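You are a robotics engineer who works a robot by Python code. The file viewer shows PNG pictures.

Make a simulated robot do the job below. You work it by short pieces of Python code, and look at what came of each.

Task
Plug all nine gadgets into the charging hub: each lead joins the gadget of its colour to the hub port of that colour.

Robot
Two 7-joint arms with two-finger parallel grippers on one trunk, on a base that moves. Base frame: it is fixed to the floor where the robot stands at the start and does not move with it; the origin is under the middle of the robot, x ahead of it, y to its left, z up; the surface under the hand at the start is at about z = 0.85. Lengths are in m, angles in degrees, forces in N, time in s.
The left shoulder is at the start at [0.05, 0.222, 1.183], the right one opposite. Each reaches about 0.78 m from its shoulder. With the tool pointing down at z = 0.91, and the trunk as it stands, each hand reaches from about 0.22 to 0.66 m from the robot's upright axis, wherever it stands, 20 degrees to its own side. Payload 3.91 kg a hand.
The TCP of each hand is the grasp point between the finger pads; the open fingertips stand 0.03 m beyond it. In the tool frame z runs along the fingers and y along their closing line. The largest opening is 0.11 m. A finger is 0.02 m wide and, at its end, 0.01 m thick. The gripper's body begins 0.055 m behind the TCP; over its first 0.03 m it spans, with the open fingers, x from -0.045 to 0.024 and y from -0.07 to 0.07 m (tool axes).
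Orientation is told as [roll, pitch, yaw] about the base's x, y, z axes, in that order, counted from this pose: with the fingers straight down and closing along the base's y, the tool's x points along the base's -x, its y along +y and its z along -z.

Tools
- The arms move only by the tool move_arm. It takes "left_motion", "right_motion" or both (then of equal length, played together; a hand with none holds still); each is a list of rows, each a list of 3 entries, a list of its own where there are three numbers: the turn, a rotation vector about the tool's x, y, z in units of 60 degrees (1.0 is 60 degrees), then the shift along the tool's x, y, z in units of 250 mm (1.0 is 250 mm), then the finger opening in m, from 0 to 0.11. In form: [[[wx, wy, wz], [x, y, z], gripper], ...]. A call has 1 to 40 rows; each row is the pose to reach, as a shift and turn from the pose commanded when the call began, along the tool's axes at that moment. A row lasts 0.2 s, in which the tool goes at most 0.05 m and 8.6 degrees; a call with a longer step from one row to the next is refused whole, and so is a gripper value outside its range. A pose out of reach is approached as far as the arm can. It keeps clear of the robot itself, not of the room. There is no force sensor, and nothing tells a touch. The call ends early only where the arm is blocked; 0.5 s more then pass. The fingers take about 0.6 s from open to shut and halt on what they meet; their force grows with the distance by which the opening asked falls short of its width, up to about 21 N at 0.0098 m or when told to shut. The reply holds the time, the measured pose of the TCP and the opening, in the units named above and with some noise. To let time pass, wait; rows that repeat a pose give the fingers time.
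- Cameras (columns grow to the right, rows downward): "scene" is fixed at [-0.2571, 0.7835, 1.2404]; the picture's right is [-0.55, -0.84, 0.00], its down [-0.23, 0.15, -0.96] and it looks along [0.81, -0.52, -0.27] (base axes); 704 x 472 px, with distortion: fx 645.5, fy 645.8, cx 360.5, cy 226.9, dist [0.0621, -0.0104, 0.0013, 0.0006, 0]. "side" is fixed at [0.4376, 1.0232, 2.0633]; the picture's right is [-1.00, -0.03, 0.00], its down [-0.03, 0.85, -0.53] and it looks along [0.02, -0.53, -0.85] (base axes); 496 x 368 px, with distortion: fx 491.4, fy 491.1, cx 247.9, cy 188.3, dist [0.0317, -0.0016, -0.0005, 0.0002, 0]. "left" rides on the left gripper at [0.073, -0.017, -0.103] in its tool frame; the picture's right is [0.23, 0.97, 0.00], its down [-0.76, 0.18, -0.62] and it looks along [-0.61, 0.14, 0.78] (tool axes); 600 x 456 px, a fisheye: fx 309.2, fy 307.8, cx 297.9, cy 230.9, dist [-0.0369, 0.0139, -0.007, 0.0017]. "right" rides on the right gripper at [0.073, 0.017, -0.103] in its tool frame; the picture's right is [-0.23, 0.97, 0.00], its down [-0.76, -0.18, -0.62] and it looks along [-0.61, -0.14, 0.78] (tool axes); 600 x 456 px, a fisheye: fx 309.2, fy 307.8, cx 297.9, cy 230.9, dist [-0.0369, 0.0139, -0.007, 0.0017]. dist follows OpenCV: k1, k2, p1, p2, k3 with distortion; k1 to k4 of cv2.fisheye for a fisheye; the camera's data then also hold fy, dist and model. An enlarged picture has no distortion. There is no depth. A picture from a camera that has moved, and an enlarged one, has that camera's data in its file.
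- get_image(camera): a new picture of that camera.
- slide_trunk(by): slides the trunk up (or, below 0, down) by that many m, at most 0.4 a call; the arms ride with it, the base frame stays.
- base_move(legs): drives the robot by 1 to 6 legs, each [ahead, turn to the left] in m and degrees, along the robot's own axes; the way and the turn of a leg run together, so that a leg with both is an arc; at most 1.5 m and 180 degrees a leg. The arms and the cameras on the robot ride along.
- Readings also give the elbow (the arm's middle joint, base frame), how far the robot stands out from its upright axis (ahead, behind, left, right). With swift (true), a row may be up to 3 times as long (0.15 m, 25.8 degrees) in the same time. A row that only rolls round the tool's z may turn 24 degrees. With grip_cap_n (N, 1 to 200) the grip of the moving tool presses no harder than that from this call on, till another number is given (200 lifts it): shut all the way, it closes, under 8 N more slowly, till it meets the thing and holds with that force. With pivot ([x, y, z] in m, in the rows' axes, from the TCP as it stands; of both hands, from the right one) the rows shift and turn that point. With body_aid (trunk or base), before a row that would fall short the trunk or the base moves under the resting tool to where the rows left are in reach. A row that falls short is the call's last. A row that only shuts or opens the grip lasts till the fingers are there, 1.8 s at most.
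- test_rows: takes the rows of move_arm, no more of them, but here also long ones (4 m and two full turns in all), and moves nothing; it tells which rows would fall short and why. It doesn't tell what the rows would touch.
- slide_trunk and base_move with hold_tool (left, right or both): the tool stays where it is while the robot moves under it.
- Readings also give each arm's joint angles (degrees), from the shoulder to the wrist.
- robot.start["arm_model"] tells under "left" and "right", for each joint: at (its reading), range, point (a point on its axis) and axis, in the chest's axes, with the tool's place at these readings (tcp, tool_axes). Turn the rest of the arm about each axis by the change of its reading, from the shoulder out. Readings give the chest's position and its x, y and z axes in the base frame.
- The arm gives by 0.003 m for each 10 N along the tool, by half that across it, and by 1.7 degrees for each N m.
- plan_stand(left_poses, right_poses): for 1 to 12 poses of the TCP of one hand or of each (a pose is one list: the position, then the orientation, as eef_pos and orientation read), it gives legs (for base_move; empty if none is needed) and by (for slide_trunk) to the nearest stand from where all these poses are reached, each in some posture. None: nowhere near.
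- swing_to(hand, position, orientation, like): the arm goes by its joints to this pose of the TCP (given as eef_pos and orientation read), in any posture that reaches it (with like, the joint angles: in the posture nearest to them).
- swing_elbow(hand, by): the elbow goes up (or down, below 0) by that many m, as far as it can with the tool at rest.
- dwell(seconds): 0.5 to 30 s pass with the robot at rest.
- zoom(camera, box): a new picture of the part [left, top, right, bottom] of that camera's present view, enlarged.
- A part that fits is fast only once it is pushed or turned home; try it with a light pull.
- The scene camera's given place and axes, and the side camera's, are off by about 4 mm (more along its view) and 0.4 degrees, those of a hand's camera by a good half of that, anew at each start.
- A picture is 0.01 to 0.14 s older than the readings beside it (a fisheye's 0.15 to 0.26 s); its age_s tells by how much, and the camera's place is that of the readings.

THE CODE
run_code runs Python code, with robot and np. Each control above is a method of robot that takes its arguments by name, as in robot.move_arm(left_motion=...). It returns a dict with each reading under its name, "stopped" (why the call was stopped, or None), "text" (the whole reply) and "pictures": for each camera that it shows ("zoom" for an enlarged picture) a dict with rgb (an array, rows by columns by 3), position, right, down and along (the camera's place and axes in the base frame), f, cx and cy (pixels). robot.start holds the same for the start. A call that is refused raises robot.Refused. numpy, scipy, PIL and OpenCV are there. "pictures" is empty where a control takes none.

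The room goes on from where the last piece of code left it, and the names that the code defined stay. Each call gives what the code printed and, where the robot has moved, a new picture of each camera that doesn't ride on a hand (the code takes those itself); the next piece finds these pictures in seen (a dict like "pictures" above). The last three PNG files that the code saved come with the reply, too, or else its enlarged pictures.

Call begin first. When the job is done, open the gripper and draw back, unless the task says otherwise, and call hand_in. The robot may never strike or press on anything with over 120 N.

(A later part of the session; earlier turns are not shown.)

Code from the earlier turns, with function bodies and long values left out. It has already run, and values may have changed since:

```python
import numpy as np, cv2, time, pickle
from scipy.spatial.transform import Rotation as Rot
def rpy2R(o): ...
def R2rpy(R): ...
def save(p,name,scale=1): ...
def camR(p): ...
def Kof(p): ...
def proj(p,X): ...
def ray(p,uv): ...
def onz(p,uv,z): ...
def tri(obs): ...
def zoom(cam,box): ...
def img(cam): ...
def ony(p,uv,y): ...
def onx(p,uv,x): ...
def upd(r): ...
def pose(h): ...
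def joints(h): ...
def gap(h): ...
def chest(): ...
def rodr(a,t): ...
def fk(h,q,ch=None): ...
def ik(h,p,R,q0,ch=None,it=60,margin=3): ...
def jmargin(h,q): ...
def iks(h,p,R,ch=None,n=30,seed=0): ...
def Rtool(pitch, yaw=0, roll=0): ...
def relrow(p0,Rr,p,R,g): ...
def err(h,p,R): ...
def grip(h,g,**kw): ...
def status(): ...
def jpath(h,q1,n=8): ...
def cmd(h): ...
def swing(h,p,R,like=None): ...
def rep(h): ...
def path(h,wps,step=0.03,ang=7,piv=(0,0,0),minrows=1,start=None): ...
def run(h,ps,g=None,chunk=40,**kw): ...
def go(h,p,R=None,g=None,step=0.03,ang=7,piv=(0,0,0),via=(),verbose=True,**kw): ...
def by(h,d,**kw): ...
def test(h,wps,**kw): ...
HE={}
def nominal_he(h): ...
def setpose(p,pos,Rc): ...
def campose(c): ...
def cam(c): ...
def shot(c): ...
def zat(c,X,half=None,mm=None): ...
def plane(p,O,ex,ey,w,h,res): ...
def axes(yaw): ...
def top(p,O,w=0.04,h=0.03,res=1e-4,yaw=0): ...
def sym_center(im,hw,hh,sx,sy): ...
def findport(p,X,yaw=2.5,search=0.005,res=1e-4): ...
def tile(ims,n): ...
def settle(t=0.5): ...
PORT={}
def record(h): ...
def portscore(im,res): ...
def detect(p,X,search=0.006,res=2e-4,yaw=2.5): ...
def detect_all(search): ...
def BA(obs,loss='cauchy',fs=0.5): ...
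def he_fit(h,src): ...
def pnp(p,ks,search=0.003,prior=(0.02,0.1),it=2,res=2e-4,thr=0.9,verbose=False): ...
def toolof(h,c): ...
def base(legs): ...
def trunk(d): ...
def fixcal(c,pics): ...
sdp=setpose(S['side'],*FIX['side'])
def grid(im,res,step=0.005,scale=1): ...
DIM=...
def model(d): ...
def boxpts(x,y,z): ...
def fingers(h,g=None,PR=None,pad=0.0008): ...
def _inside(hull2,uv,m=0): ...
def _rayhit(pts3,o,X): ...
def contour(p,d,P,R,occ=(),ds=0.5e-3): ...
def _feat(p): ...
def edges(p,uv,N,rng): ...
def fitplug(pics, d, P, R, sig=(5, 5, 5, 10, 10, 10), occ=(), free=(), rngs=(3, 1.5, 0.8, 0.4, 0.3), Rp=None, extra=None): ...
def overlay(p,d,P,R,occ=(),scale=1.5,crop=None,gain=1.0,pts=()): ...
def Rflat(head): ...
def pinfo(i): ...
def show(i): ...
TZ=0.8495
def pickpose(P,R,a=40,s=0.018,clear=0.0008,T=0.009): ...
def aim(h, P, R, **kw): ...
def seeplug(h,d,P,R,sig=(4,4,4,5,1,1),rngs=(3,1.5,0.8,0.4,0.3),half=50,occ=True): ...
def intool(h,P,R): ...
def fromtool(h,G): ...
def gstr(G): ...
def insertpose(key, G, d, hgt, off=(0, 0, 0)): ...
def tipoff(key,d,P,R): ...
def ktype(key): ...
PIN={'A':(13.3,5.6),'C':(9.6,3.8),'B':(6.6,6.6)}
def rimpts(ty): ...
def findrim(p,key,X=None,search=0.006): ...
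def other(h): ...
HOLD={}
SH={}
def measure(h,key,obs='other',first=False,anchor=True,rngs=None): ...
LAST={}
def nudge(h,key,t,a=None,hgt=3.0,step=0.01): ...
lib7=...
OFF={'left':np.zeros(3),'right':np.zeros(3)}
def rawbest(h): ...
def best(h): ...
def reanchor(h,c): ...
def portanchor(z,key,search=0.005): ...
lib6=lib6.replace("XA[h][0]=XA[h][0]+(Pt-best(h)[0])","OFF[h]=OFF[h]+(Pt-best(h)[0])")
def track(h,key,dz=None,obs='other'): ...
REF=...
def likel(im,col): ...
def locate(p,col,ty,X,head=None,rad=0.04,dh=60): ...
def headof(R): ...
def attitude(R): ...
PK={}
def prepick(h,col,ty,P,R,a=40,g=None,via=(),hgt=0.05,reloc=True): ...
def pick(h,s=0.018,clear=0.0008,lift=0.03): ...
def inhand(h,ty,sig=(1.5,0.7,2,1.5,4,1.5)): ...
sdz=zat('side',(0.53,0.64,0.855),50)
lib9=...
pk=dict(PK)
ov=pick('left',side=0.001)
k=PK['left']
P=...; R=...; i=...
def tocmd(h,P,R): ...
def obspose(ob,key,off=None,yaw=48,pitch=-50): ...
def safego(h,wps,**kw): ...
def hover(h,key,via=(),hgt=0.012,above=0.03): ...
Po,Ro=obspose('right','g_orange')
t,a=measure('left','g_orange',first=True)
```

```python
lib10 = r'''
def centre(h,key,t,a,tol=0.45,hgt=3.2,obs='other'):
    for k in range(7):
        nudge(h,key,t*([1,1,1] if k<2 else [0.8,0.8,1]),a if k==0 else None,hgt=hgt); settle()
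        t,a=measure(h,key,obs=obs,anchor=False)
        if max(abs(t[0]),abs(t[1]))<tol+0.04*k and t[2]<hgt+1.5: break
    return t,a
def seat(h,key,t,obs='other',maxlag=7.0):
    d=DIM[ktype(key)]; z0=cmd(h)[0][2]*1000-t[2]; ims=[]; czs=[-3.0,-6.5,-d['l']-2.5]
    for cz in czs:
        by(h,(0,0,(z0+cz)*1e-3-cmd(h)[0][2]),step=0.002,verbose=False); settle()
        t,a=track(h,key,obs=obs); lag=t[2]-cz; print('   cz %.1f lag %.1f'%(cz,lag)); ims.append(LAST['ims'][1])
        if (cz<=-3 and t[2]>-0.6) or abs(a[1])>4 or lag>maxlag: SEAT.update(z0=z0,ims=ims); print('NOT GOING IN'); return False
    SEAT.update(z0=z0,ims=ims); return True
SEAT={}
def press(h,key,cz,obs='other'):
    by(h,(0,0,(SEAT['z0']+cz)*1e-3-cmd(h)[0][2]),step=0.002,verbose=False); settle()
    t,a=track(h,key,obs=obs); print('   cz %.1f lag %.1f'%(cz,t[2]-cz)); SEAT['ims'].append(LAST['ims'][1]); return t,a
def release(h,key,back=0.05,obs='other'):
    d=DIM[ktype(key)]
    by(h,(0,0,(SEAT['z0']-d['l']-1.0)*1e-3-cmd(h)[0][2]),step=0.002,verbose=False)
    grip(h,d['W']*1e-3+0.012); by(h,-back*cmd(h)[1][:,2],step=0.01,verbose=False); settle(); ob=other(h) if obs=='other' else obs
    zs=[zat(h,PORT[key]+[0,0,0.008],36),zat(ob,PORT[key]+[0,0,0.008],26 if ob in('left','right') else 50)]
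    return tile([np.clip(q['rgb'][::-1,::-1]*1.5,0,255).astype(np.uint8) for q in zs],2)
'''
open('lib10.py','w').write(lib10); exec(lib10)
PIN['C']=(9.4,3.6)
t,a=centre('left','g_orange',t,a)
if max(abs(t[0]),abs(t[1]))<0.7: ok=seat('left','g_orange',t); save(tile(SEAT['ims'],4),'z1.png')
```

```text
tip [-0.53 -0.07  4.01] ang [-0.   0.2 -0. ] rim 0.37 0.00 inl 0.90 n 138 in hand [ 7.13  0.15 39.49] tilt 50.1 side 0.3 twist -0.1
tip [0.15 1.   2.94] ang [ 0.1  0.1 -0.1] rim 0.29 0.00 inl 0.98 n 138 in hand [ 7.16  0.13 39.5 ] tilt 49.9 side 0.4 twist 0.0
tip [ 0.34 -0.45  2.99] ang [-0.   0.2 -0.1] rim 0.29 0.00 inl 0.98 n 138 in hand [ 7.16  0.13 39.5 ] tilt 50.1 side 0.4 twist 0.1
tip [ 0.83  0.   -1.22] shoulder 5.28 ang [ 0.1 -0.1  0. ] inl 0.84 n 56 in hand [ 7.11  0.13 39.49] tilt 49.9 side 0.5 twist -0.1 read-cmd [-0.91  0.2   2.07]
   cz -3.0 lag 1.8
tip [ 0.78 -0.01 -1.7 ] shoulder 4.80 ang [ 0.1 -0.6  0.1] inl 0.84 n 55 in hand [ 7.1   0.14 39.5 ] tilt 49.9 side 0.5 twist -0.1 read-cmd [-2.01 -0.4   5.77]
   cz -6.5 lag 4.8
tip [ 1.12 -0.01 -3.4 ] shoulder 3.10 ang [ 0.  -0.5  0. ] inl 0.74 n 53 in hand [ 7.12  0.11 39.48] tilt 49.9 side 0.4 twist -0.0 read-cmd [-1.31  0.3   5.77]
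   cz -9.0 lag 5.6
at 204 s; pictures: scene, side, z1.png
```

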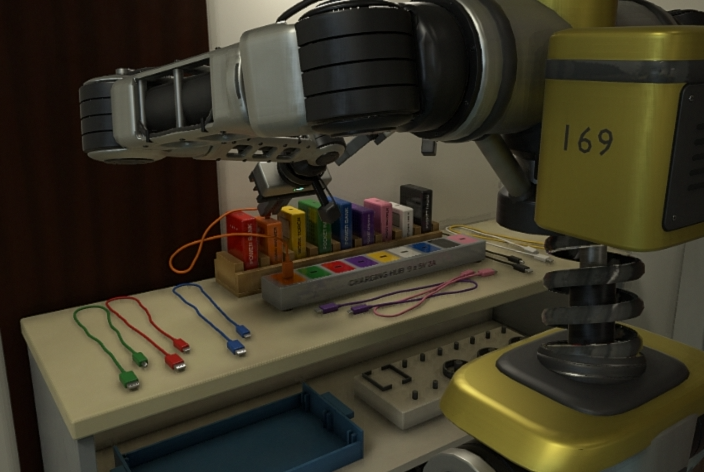

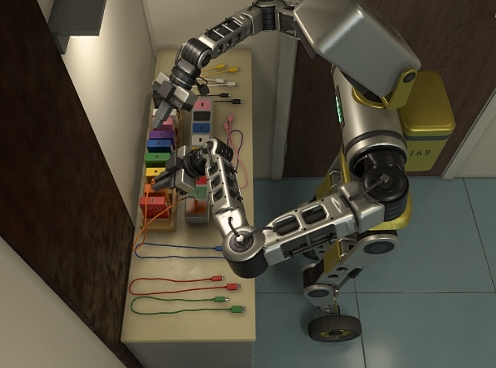

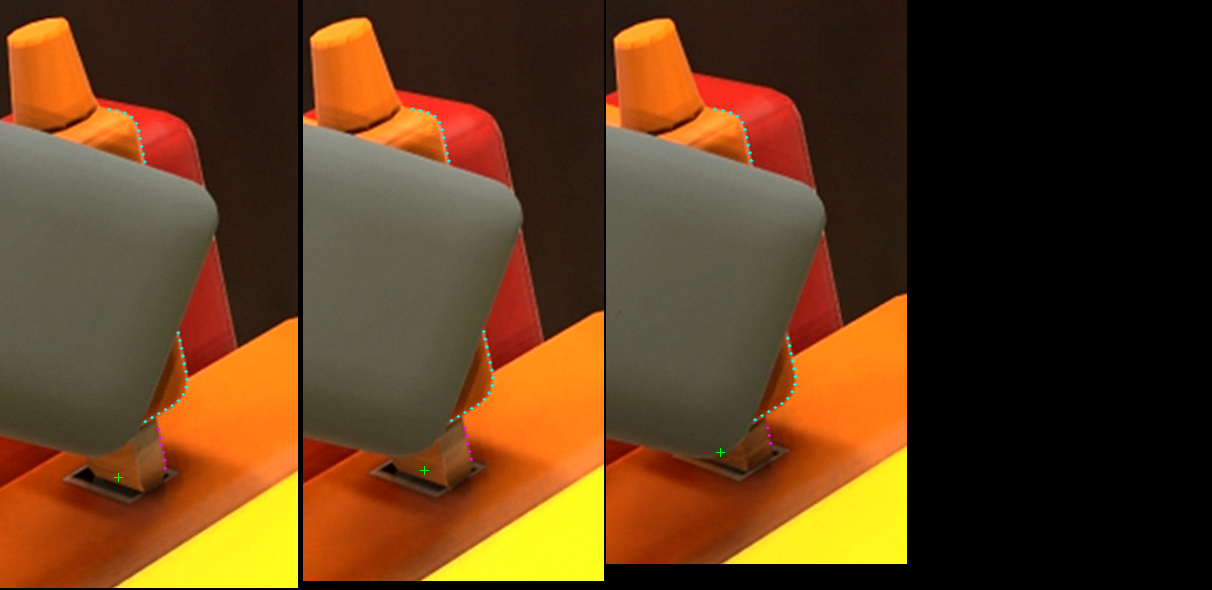

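```python
SEAT['ims']=[]
for cz in (-11.5,-13.0,-14.0):
    t,a=press('left','g_orange',cz); SEAT['ims'].append(LAST['ims'][0])
save(tile(SEAT['ims'],6),'z1.png')
```

```text
tip [ 0.94  0.   -4.29] shoulder 2.21 ang [ 0.1 -0.9  0. ] inl 0.73 n 48 in hand [ 7.12  0.12 39.48] tilt 49.9 side 0.4 twist -0.0 read-cmd [-1.91  0.9   8.47]
   cz -11.5 lag 7.2
tip [ 0.47  0.01 -7.22] shoulder -0.72 ang [0.1 0.7 0. ] inl 0.59 n 29 in hand [ 7.15  0.11 39.49] tilt 49.9 side 0.4 twist -0.0 read-cmd [-1.01 -1.1   7.37]
   cz -13.0 lag 5.8
tip [ 0.4   0.02 -7.26] shoulder -0.76 ang [0.2 1.  0.1] inl 0.72 n 32 in hand [ 7.13  0.11 39.47] tilt 49.9 side 0.4 twist 0.0 read-cmd [-0.91 -0.9   8.27]
   cz -14.0 lag 6.7
at 207 s; pictures: scene, side
```

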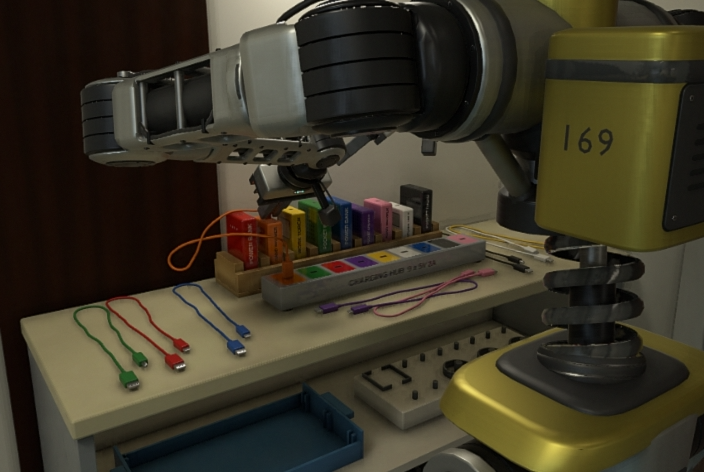

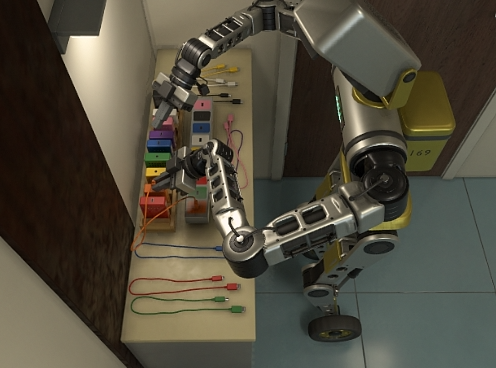

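```python
ov=release('left','g_orange'); save(ov,'z1.png')
save(shot('right')['rgb'][::-1,::-1],'r.png',1.3); save(zoom('scene',[150,170,350,305]),'z2.png',1.3)
```

```text
at 211 s; pictures: scene, side, z1.png, r.png, z2.png
```

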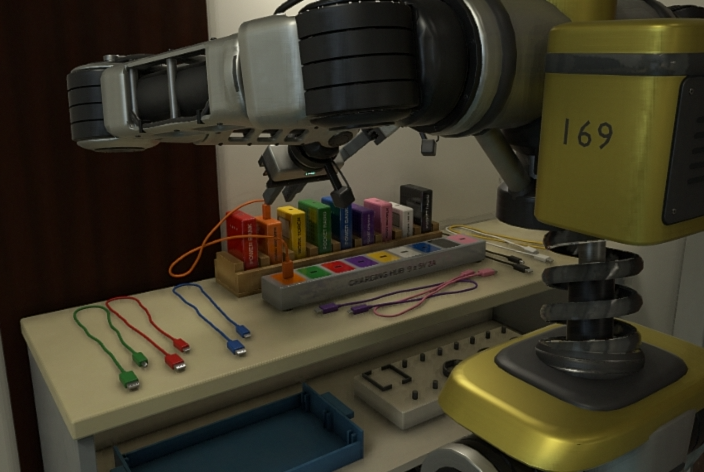

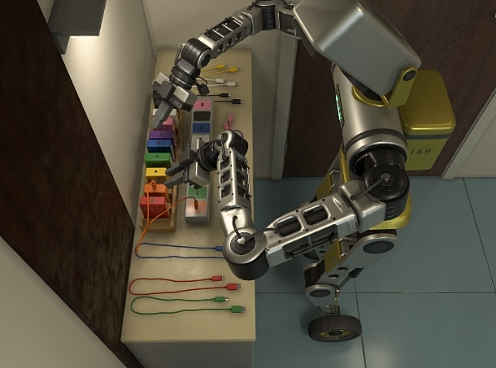

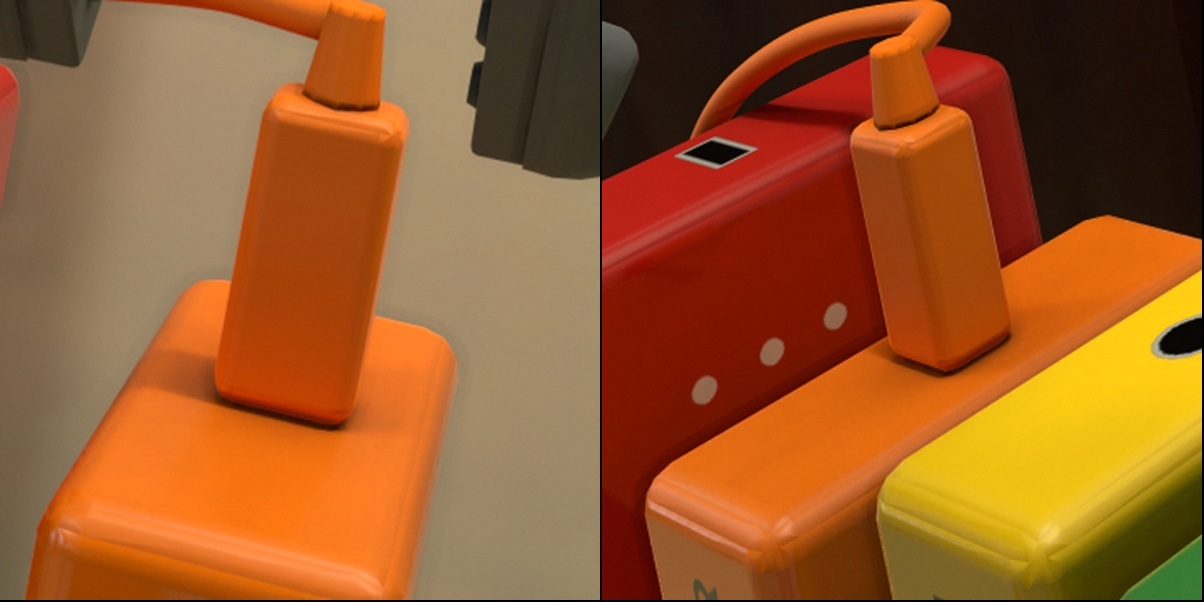

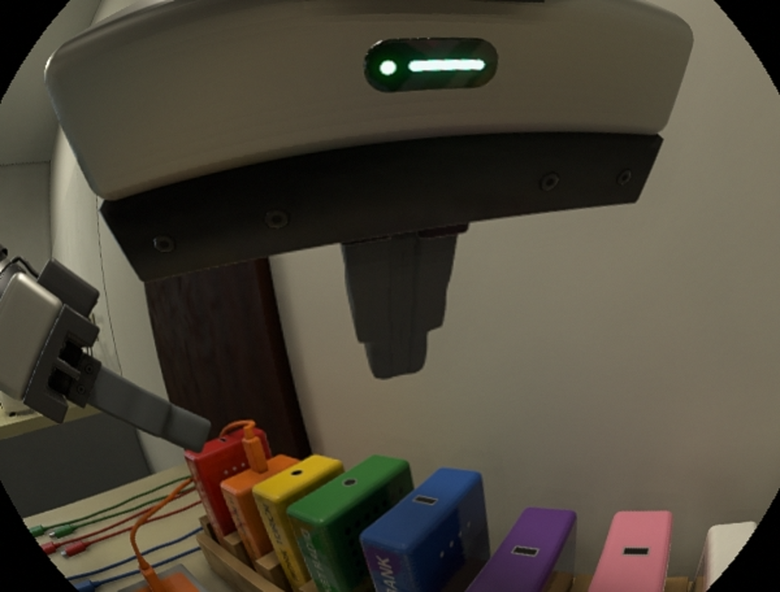

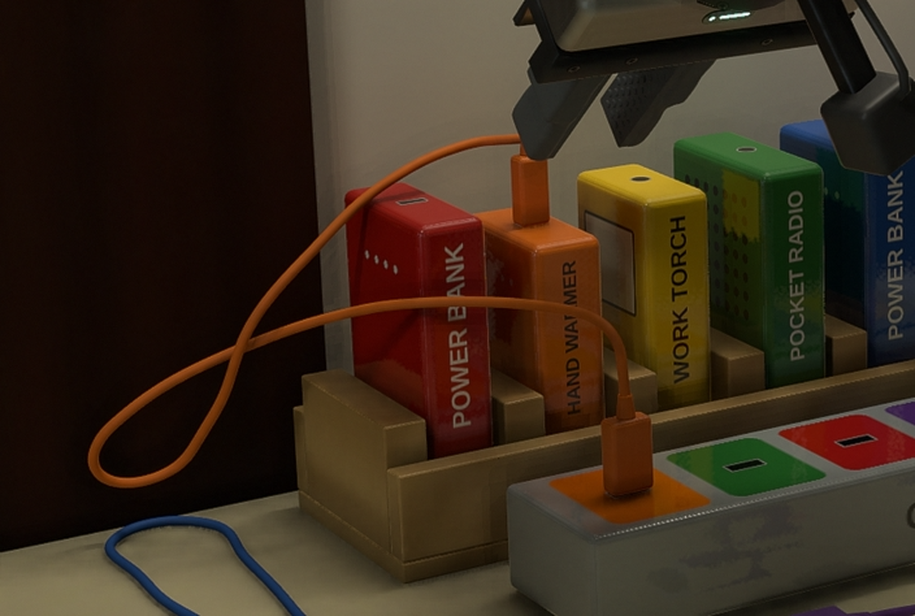

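```python
by('left',(-0.05,0.0,0.04),verbose=False)
P,R=locate(sdp,'red','A',(0.485,0.572),180)
ov=prepick('left','red','A',P,R,via=[((0.54,0.50,1.06),Rtool(-20,2.5))])
ov2=pick('left'); save(tile([ov,ov2],2),'z1.png')
```

```text
located red A [0.474  0.5733 0.854 ] head 183 score 0.65
left cmd [0.5099 0.573  0.9282] [ 0.2 40.1  3.1] err [1.59 0.88 1.02] [-0.4  -0.12 -0.36] gap 0.04 q [  71.7   44.1  -89.7   77.1  101.9 -108.5   34.3] elb [0.39 0.7  1.15]
located red A [0.4716 0.5701 0.854 ] head -174.00000000000003 score 1.03
[0.4715 0.5708 0.8535] head -175.0 rise 0.9 roll 0.6 x [-0.52  0.62 -0.   -0.98  0.87 -0.62] sd [0.62 0.06 0.15 0.17 0.91 0.98] n 207 inl 0.93 med 0.017
[0.4726 0.5714 0.8555] head -174.9 rise 0.0 roll -0.7 x [ 2.01  0.59 -1.15  0.12 -0.86  1.28] sd [0.34 0.04 0.08 0.15 0.65 0.81] n 208 inl 0.99 med 0.021
[0.4725 0.5712 0.8557] head -174.9 rise -0.3 roll -0.8 x [ 0.2  -0.18  0.19 -0.04 -0.35  0.11] sd [0.31 0.05 0.08 0.16 0.63 0.81] n 210 inl 0.97 med 0.015
last step [-0.8 -0.  -3.2]
gap 0.0148
in hand [ 6.03  0.06 39.68] tilt 49.7 side 0.5 twist -0.9 gap 0.0148 x [-0.11  0.06  0.09 -0.46 -0.15 -0.9 ] sd [0.5  0.08 0.15 0.4  0.88 1.09] n 100 inl 0.96 med 0.014
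at 221 s; pictures: scene, side, z1.png
```

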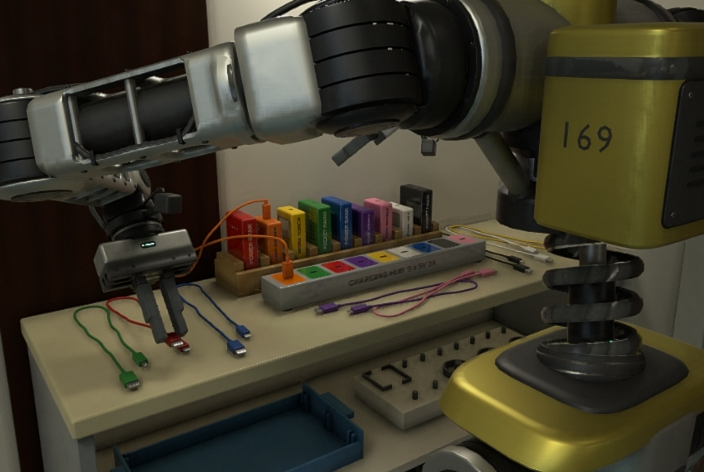

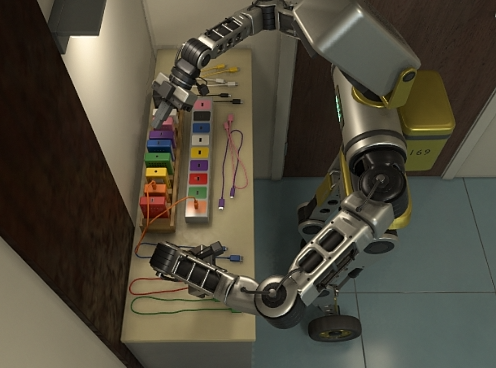

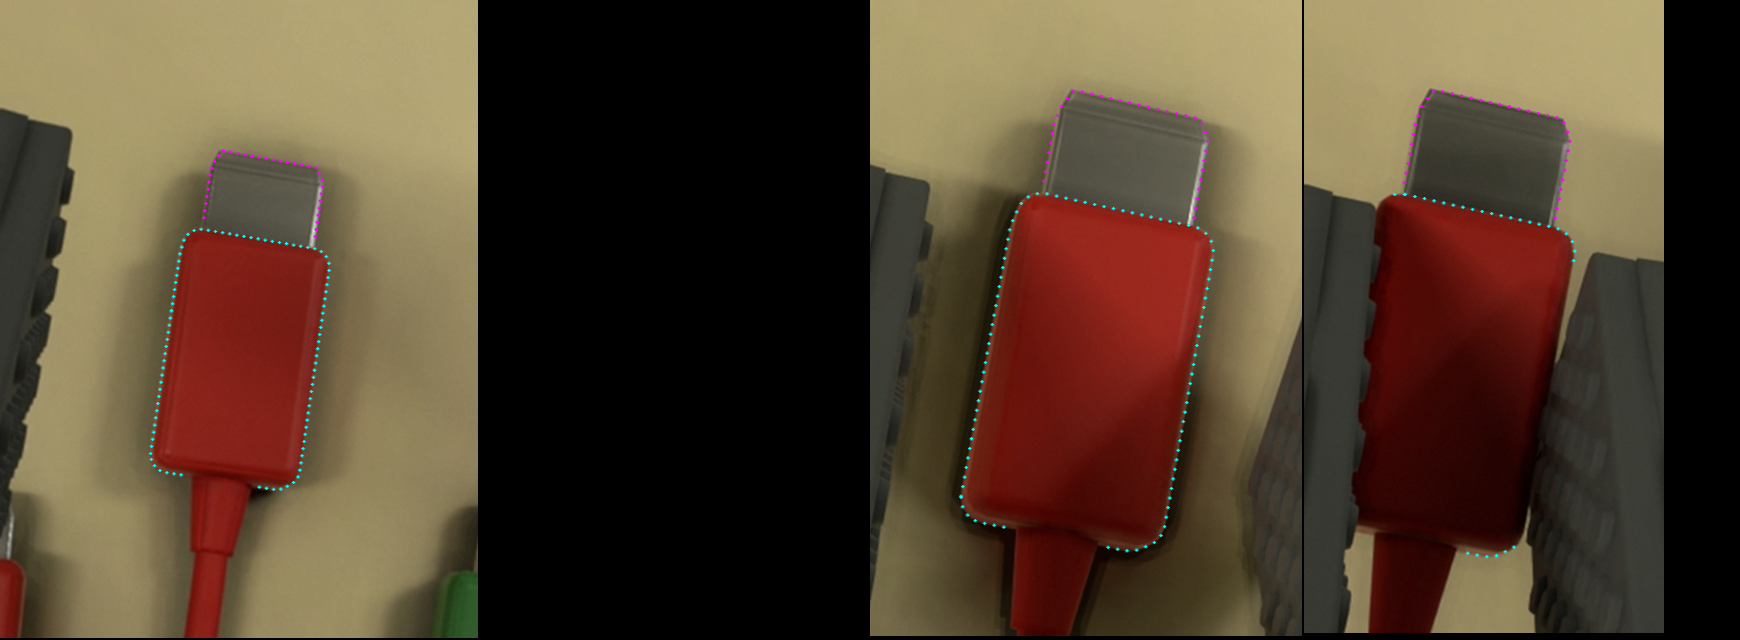

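```python
def hcat(ims,maxw=1500):
    H=max(i.shape[0] for i in ims); o=np.concatenate([np.pad(i,((0,H-i.shape[0]),(0,3),(0,0))) for i in ims],1)
    if o.shape[1]>maxw: o=cv2.resize(o,None,fx=maxw/o.shape[1],fy=maxw/o.shape[1],interpolation=cv2.INTER_AREA)
    return o
Po,Ro=obspose('right','h_red'); print(Po)
safego('right',[((Po[0],Po[1],1.06),Ro),(Po,Ro)])
hover('left','h_red',via=[((0.52,0.56,0.99),Rtool(15,2.5)),((0.57,0.50,1.04),Rtool(-48,2.5)),((0.60,0.36,1.04),Rtool(-49,2.5)),((0.59,0.28,1.02),Rtool(-49,2.5))])
t,a=measure('left','h_red',first=True)
save(hcat(LAST['ims']+LAST['vs']),'z1.png'); save(shot('right')['rgb'][::-1,::-1],'r.png',1.3)
```

```text
[0.6178 0.1032 0.9834]
right cmd [0.6178 0.1032 0.9834] [ -0. -50.  48.] err [ 0.93 -1.9   0.18] [0.16 0.03 0.65] gap 0.0 q [ 47.2  69.3 -63.4 116.4  72.4 -33.7  -1.4] elb [ 0.32 -0.21  1.14]
left cmd [0.5761 0.2669 0.9403] [ -0.2 -49.8   2.8] err [-1.41  1.43  0.46] [-0.19  0.05 -0.51] gap 0.0148 q [ 66.8   9.8 -99.7 107.5  14.9 -93.8 100.8] elb [0.45 0.55 1.1 ]
tip [-0.25  0.12 12.59] ang [ 0.2  0.2 -0. ] rim 0.77 0.59 inl 0.80 n 211 in hand [ 6.1   0.02 39.7 ] tilt 49.7 side 0.5 twist -0.1
at 231 s; pictures: scene, side, z1.png, r.png
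```

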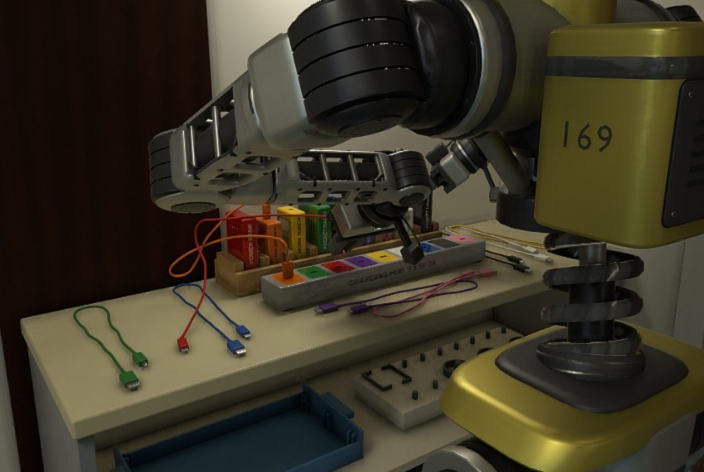

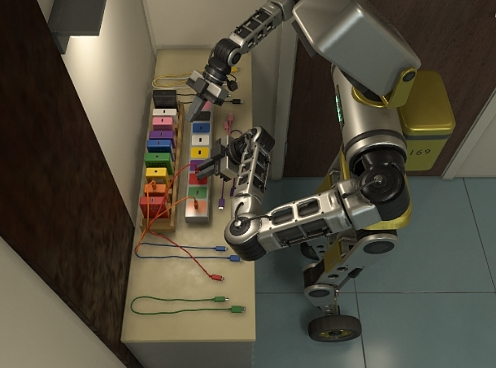

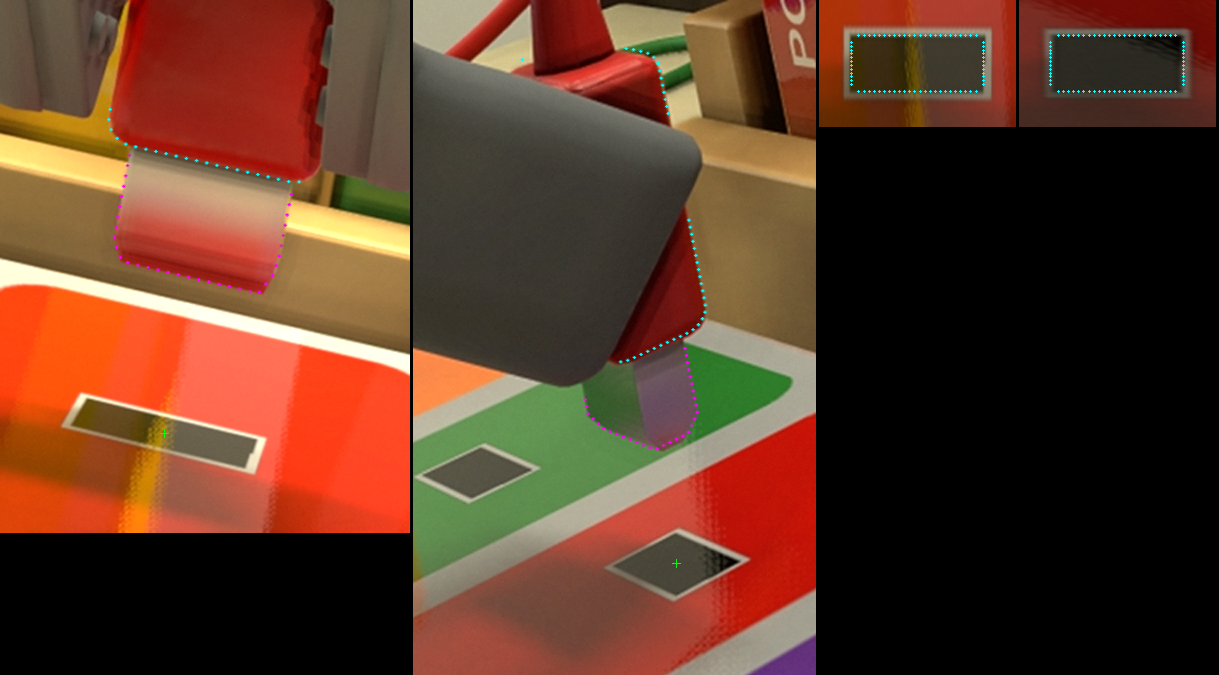

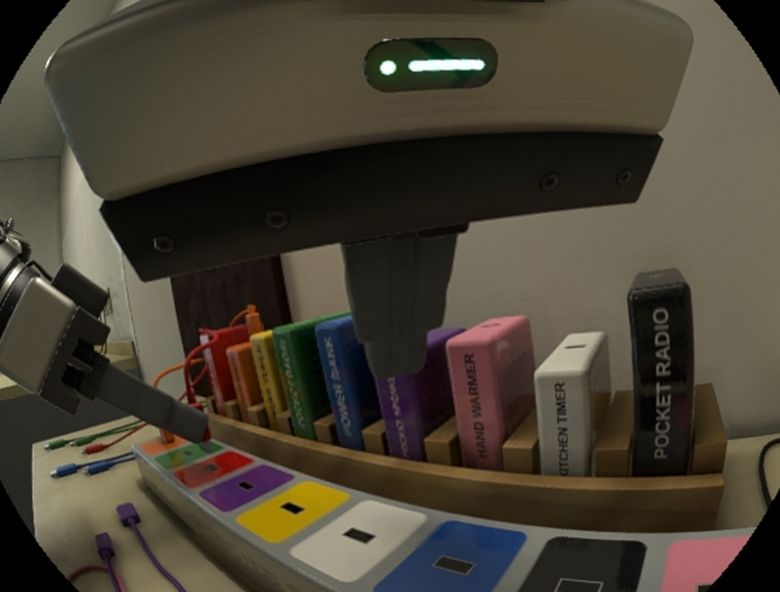

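```python
def insert(h,key,t,a,obs='other'):
    d=DIM[ktype(key)]
    t,a=centre(h,key,t,a,obs=obs)
    if max(abs(t[0]),abs(t[1]))>0.72: print('not centred'); save(hcat(LAST['ims']+LAST['vs']),'z1.png'); return False
    if not seat(h,key,t,obs=obs): save(hcat(SEAT['ims']+[LAST['ims'][0]]),'z1.png'); return False
    ts=[]
    for ex in (5.0,6.5,7.7,8.7):
        t,a=press(h,key,-d['l']-ex,obs=obs); ts.append(t[2]+d['l'])
        if abs(a[1])>4: break
        if ex>=6.5 and ts[-1]<0.4 and ts[-2]-ts[-1]<0.5: break
        if ex>=7.5 and ts[-1]<0.2: break
    save(hcat(SEAT['ims'][1:]),'z1.png'); return ts[-1]<0.9 and abs(a[1])<4
ok=insert('left','h_red',t,a); print(ok)
if ok: save(release('left','h_red'),'z2.png',0.8)
```

```text
tip [-0.64  0.81  3.46] ang [ 0.4 -0.5  0. ] rim 0.65 0.00 inl 0.83 n 214 in hand [ 6.12 -0.02 39.69] tilt 49.4 side 1.0 twist -0.1
tip [ 0.95 -0.49  3.55] ang [ 0.2 -0.4  0.1] rim 0.56 0.00 inl 0.85 n 213 in hand [ 6.11 -0.01 39.68] tilt 49.5 side 0.8 twist -0.1
tip [0.15 0.18 3.46] ang [ 0.4 -0.5  0. ] rim 0.63 0.00 inl 0.81 n 212 in hand [ 6.12 -0.02 39.68] tilt 49.4 side 1.0 twist -0.1
tip [ 0.52 -0.04 -2.84] shoulder 6.16 ang [-0.3 -0.5  0.4] inl 0.90 n 92 in hand [ 5.97  0.07 39.71] tilt 49.6 side 0.3 twist -0.5 read-cmd [-1.96  0.84  2.79]
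   cz -3.0 lag 0.2
tip [ 0.59 -0.06 -4.51] shoulder 4.49 ang [-0.5 -0.7  0.3] inl 0.89 n 88 in hand [ 5.95  0.07 39.62] tilt 49.7 side 0.0 twist -0.4 read-cmd [-2.16  1.44  3.79]
   cz -6.5 lag 2.0
tip [ 0.75 -0.02 -9.12] shoulder -0.12 ang [-0.1 -0.4  0.2] inl 0.98 n 62 in hand [ 6.07  0.01 39.68] tilt 49.7 side 0.5 twist -0.1 read-cmd [-1.96  2.54  4.79]
   cz -11.5 lag 2.4
tip [  0.52   0.   -10.18] shoulder -1.18 ang [ 0.  -0.5  0.2] inl 0.98 n 57 in hand [ 6.1   0.01 39.7 ] tilt 49.7 side 0.5 twist -0.1 read-cmd [-1.26  2.74  6.19]
   cz -14.0 lag 3.8
tip [  0.65  -0.02 -10.28] shoulder -1.28 ang [-0.1 -0.6  0.1] inl 0.98 n 57 in hand [ 6.09  0.02 39.69] tilt 49.7 side 0.5 twist -0.1 read-cmd [-1.36  2.84  7.59]
   cz -15.5 lag 5.2
True
at 243 s; pictures: scene, side, z1.png, z2.png
```

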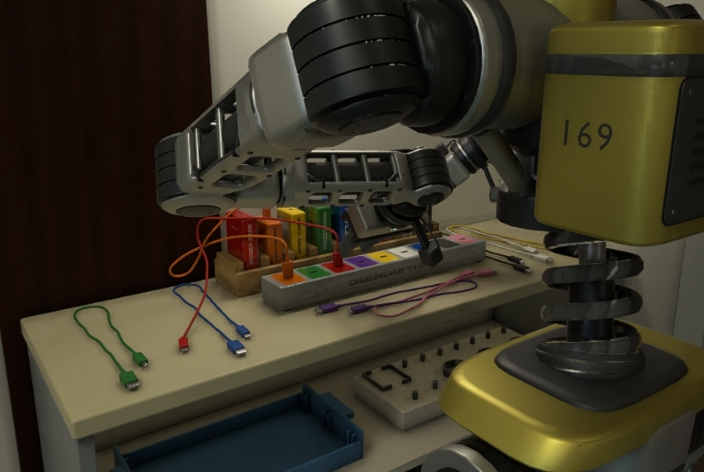

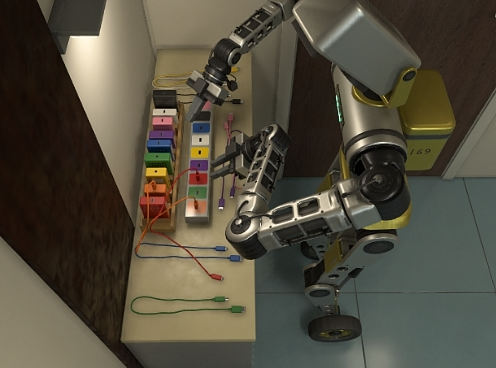

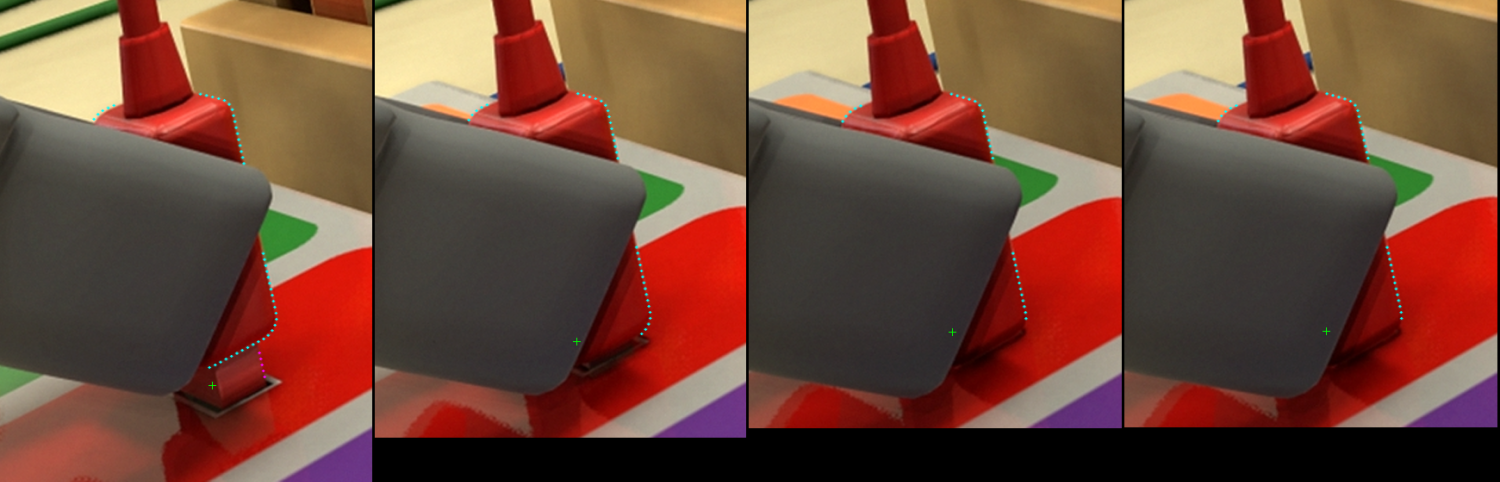

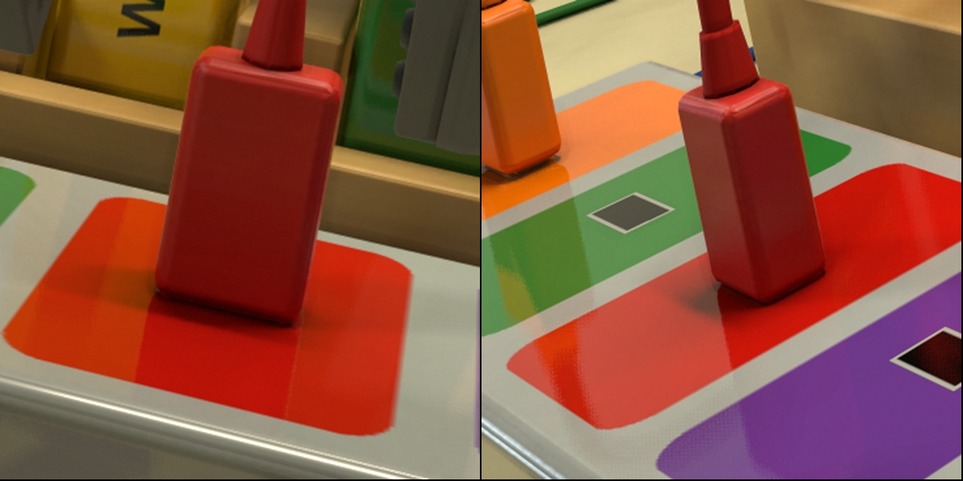

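```python
lib10=lib10.replace("t,a=measure(h,key,obs=obs,anchor=False)","t,a=measure(h,key,obs=obs)"); exec(lib10)
lib6=lib6.replace("zb,shb,s2,v2=portanchor(zb,key,0.012); SH[ob]=shb; vs.append(v2)","s0=np.zeros(3) if first else SH[ob]; zb,shb,s2,v2=portanchor(setpose(zb,zb['position']+s0,camR(zb).T),key,0.012 if first else 0.004); SH[ob]=shb+s0; vs.append(v2)")
hd_,sh_=dict(HOLD),dict(SH); exec(lib6); exec(lib7); HOLD.update(hd_); SH.update(sh_)
lib9=lib9.replace("return tile(ims,2)","return hcat(ims)"); exec(lib9)
by('left',(-0.01,0,0.09),verbose=False)
sdz=zat('side',(0.53,0.55,0.855),50)
P,R=locate(sdz,'red','C',(0.53,0.55))
ov=prepick('left','red','C',P,R,via=[((0.53,0.48,1.06),Rtool(-15,0))])
save(ov,'z1.png')
```

```text
located red C [0.5155 0.5531 0.854 ] head 164 score 0.75
left cmd [0.546  0.5456 0.9283] [  0.2  39.9 -15.7] err [-1.22  2.52  1.12] [-0.05 -0.03 -0.25] gap 0.0401 q [  78.8   32.1 -100.6   69.8   99.8 -108.9   19.9] elb [0.43 0.66 1.17]
located red C [0.5188 0.5489 0.854 ] head 167.0 score 1.04
[0.5187 0.5498 0.8518] head 165.2 rise -0.6 roll 1.2 x [-2.2   0.79  0.36 -1.79 -0.59 -1.2 ] sd [0.67 0.06 0.12 0.18 1.02 0.8 ] n 173 inl 0.96 med 0.021
at 249 s; pictures: scene, side, z1.png
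```

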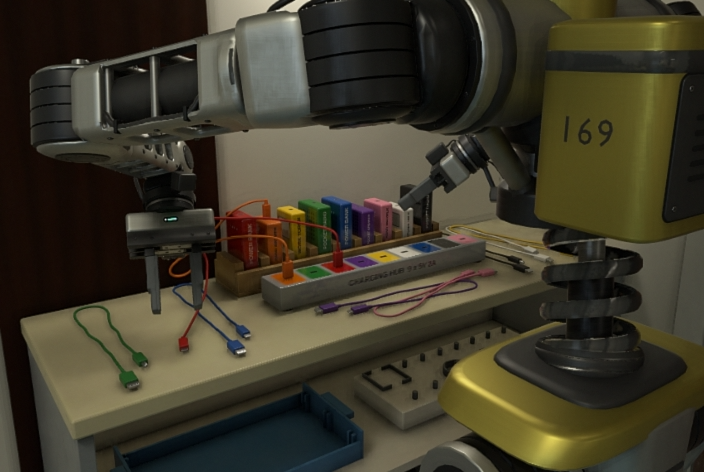

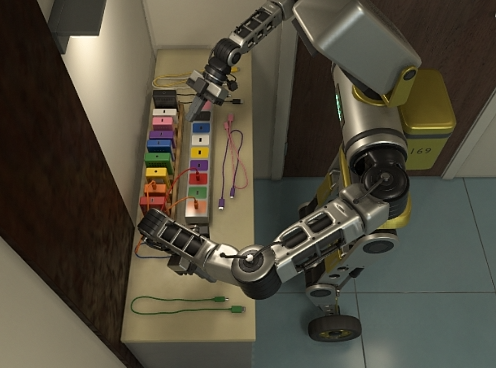

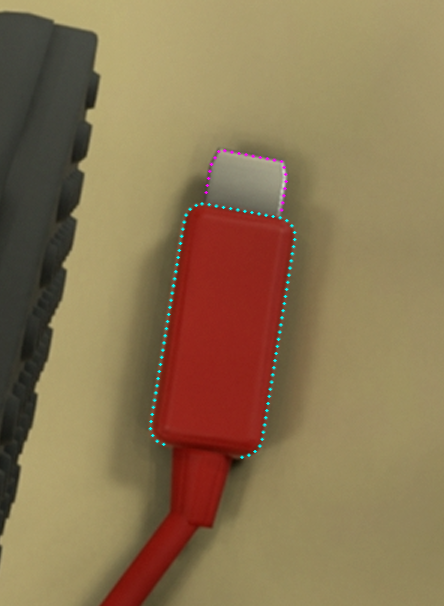

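```python
ov=pick('left'); save(ov,'z2.png',0.6)
def hover(h,key,via=(),hgt=0.012,above=0.03,front=0.0):
    d=DIM[ktype(key)]; Pt,Rt=insertpose(key,HOLD[h],d,hgt,off=(-front,0,0)); Pt,Rt=tocmd(h,Pt,Rt)
    safego(h,list(via)+[(Pt+[0,0,above],Rt),(Pt,Rt)],step=0.02,ang=6); settle()
def look(c,name='r.png',s=1.3):
    a=shot(c)['rgb']; save(a[::-1,::-1],name,s)
Po,Ro=obspose('right','g_red')
safego('right',[(cmd('right')[0]+[0,0,0.09],None),(Po,Ro)])
hover('left','g_red',via=[((0.54,0.55,1.0),Rtool(10,-8)),((0.57,0.49,1.06),Rtool(-45,2.5)),((0.62,0.41,1.06),Rtool(-49,2.5))],front=0.03)
save(hcat([zat('right',PORT['g_red'],70)['rgb'][::-1,::-1],zat('left',PORT['g_red'],90)['rgb'][::-1,::-1]]),'z1.png')
```

```text
[0.5189 0.5504 0.8532] head 165.4 rise -1.1 roll -0.3 x [ 1.35  0.66 -0.09  0.24 -0.49  1.55] sd [0.49 0.06 0.13 0.18 0.73 0.81] n 174 inl 0.96 med 0.018
[0.5184 0.5502 0.8538] head 165.4 rise -1.3 roll -0.8 x [ 0.67 -0.27  0.44 -0.06 -0.26  0.48] sd [0.45 0.06 0.13 0.18 0.71 0.8 ] n 174 inl 0.97 med 0.013
last step [-0.4 -0.1 -1.8]
gap 0.0109
in hand [ 5.79  0.17 38.5 ] tilt 47.7 side 0.3 twist -0.2 gap 0.0109 x [ 0.02  0.17 -0.13 -0.27 -0.79 -0.15] sd [0.9  0.13 0.28 0.66 1.1  1.37] n 63 inl 0.95 med 0.014
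right cmd [0.6884 0.236  1.0765] [ -0. -50.  48.] err [1.19 1.23 2.61] [0.05 0.21 0.63] gap 0.0 q [ 66.4  39.9 -63.  103.5  63.9 -55.9  14. ] elb [ 0.44 -0.1   1.14]
left cmd [0.644  0.3904 1.0218] [ -0.2 -47.8   2.9] err [-2.01 -0.97  0.33] [-0.17 -0.25 -0.43] gap 0.0109 q [  86.2   32.7 -100.1  115.2   33.   -77.9   92.5] elb [0.43 0.66 1.2 ]
at 263 s; pictures: scene, side, z2.png, z1.png
```

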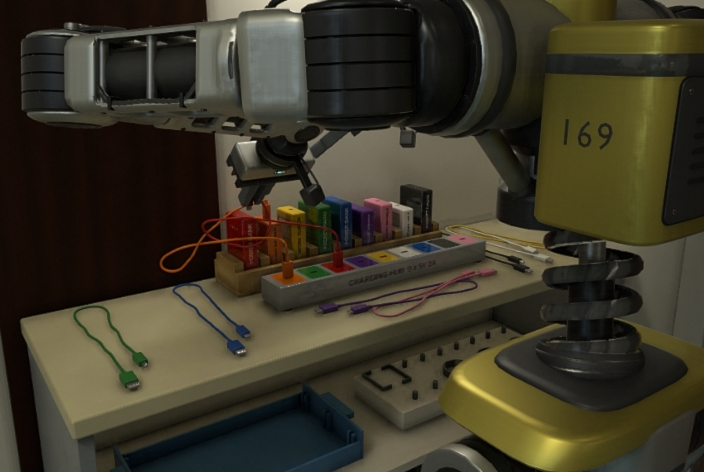

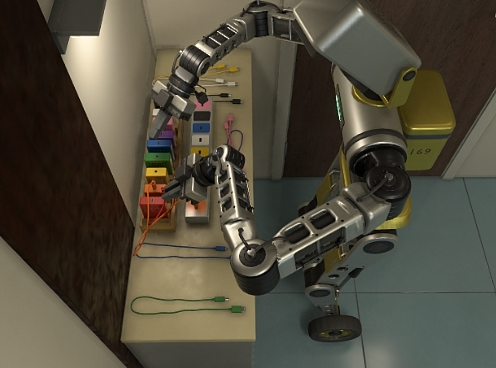

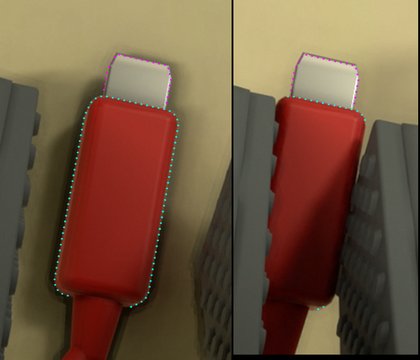

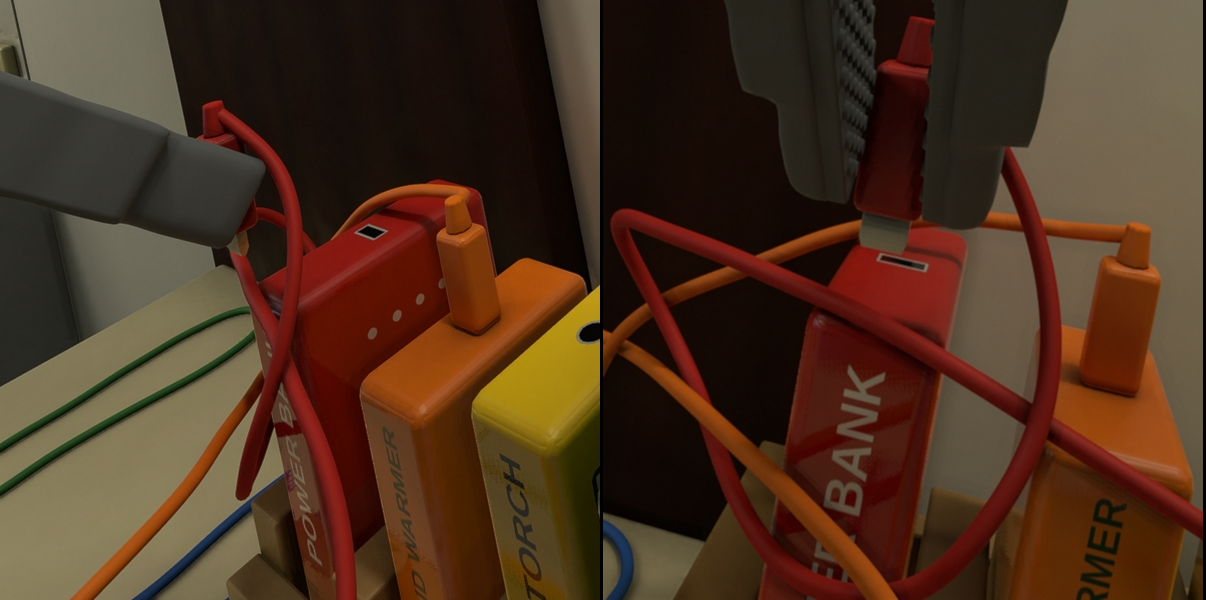

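```python
HOLD['left']=(HOLD['left'][0],Rot.from_euler('y',49.3,degrees=True).as_matrix())
hover('left','g_red',above=0.0)
t,a=measure('left','g_red',first=True)
save(hcat(LAST['ims']+LAST['vs']),'z0.png')
if min(LAST['s'])>0.4 and LAST['i']['inl']>0.7:
    ok=insert('left','g_red',t,a); print(ok)
    if ok: save(release('left','g_red'),'z2.png',0.8)
```

```text
left cmd [0.6732 0.3903 1.0211] [  0.1 -49.3   2.6] err [-1.9   0.67  1.6 ] [-0.05 -0.47 -0.52] gap 0.0109 q [ 85.7  31.2 -99.6 109.1  31.8 -74.4  89.8] elb [0.44 0.65 1.2 ]
tip [-2.04  1.59 13.84] ang [0.2 1.1 0.2] rim 0.70 0.84 inl 0.69 n 112 in hand [ 6.04  0.15 38.53] tilt 50.5 side 0.2 twist -0.1
at 264 s; pictures: scene, side, z0.png
```

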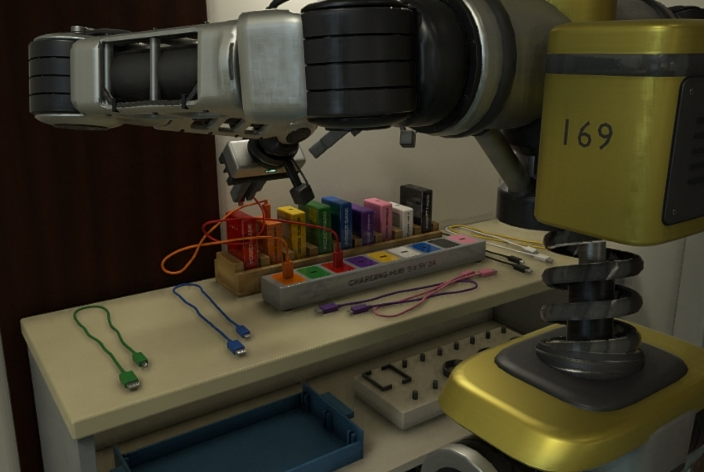

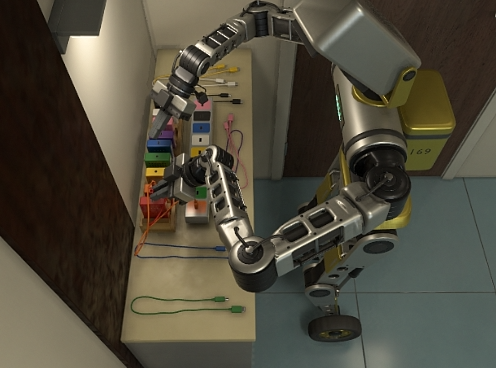

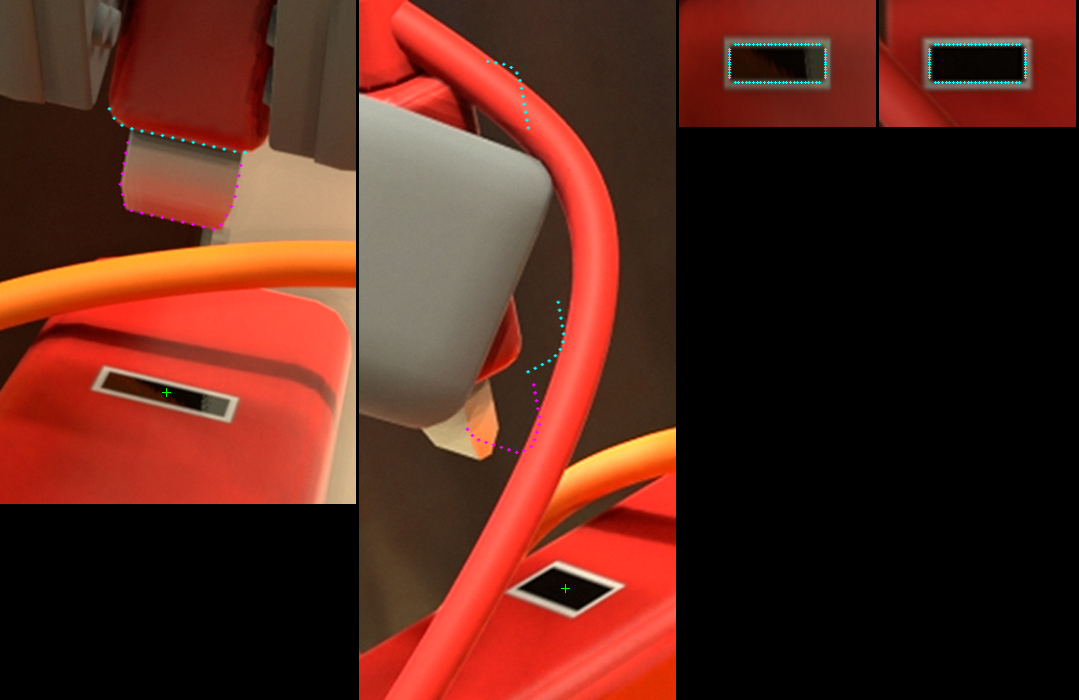

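```python
lib6=lib6.replace("((-3,-1.5,0,1.5,3) if first else (-1.2,0,1.2))","((-7.5,-6,-4.5,-3,-1.5,0,1.5,3,4.5,6,7.5) if first else (-2.4,-1.2,0,1.2,2.4))").replace("scq=iq['inl']*iq['n']-2*abs(k)","scq=iq['inl']**2*iq['n']-0.5*abs(k)")
def reload6():
    hd_,sh_,of_=dict(HOLD),dict(SH),dict(OFF); exec(lib6,globals()); exec(lib7,globals()); HOLD.update(hd_); SH.update(sh_); OFF.update(of_)
reload6()
HOLD['left']=(np.array([5.85,0,38.5])*1e-3,Rot.from_euler('y',49.3,degrees=True).as_matrix())
by('right',(-0.03,0,0),verbose=False); settle()
t,a=measure('left','g_red',first=True)
save(hcat(LAST['ims']+LAST['vs']),'z0.png')
```

```text
tip [-5.68  1.96 15.77] ang [ 0.3 -1.3 -0. ] rim 0.72 0.77 inl 0.78 n 116 in hand [ 5.89  0.19 38.52] tilt 48.3 side 0.2 twist 0.1
at 265 s; pictures: scene, side, z0.png
```

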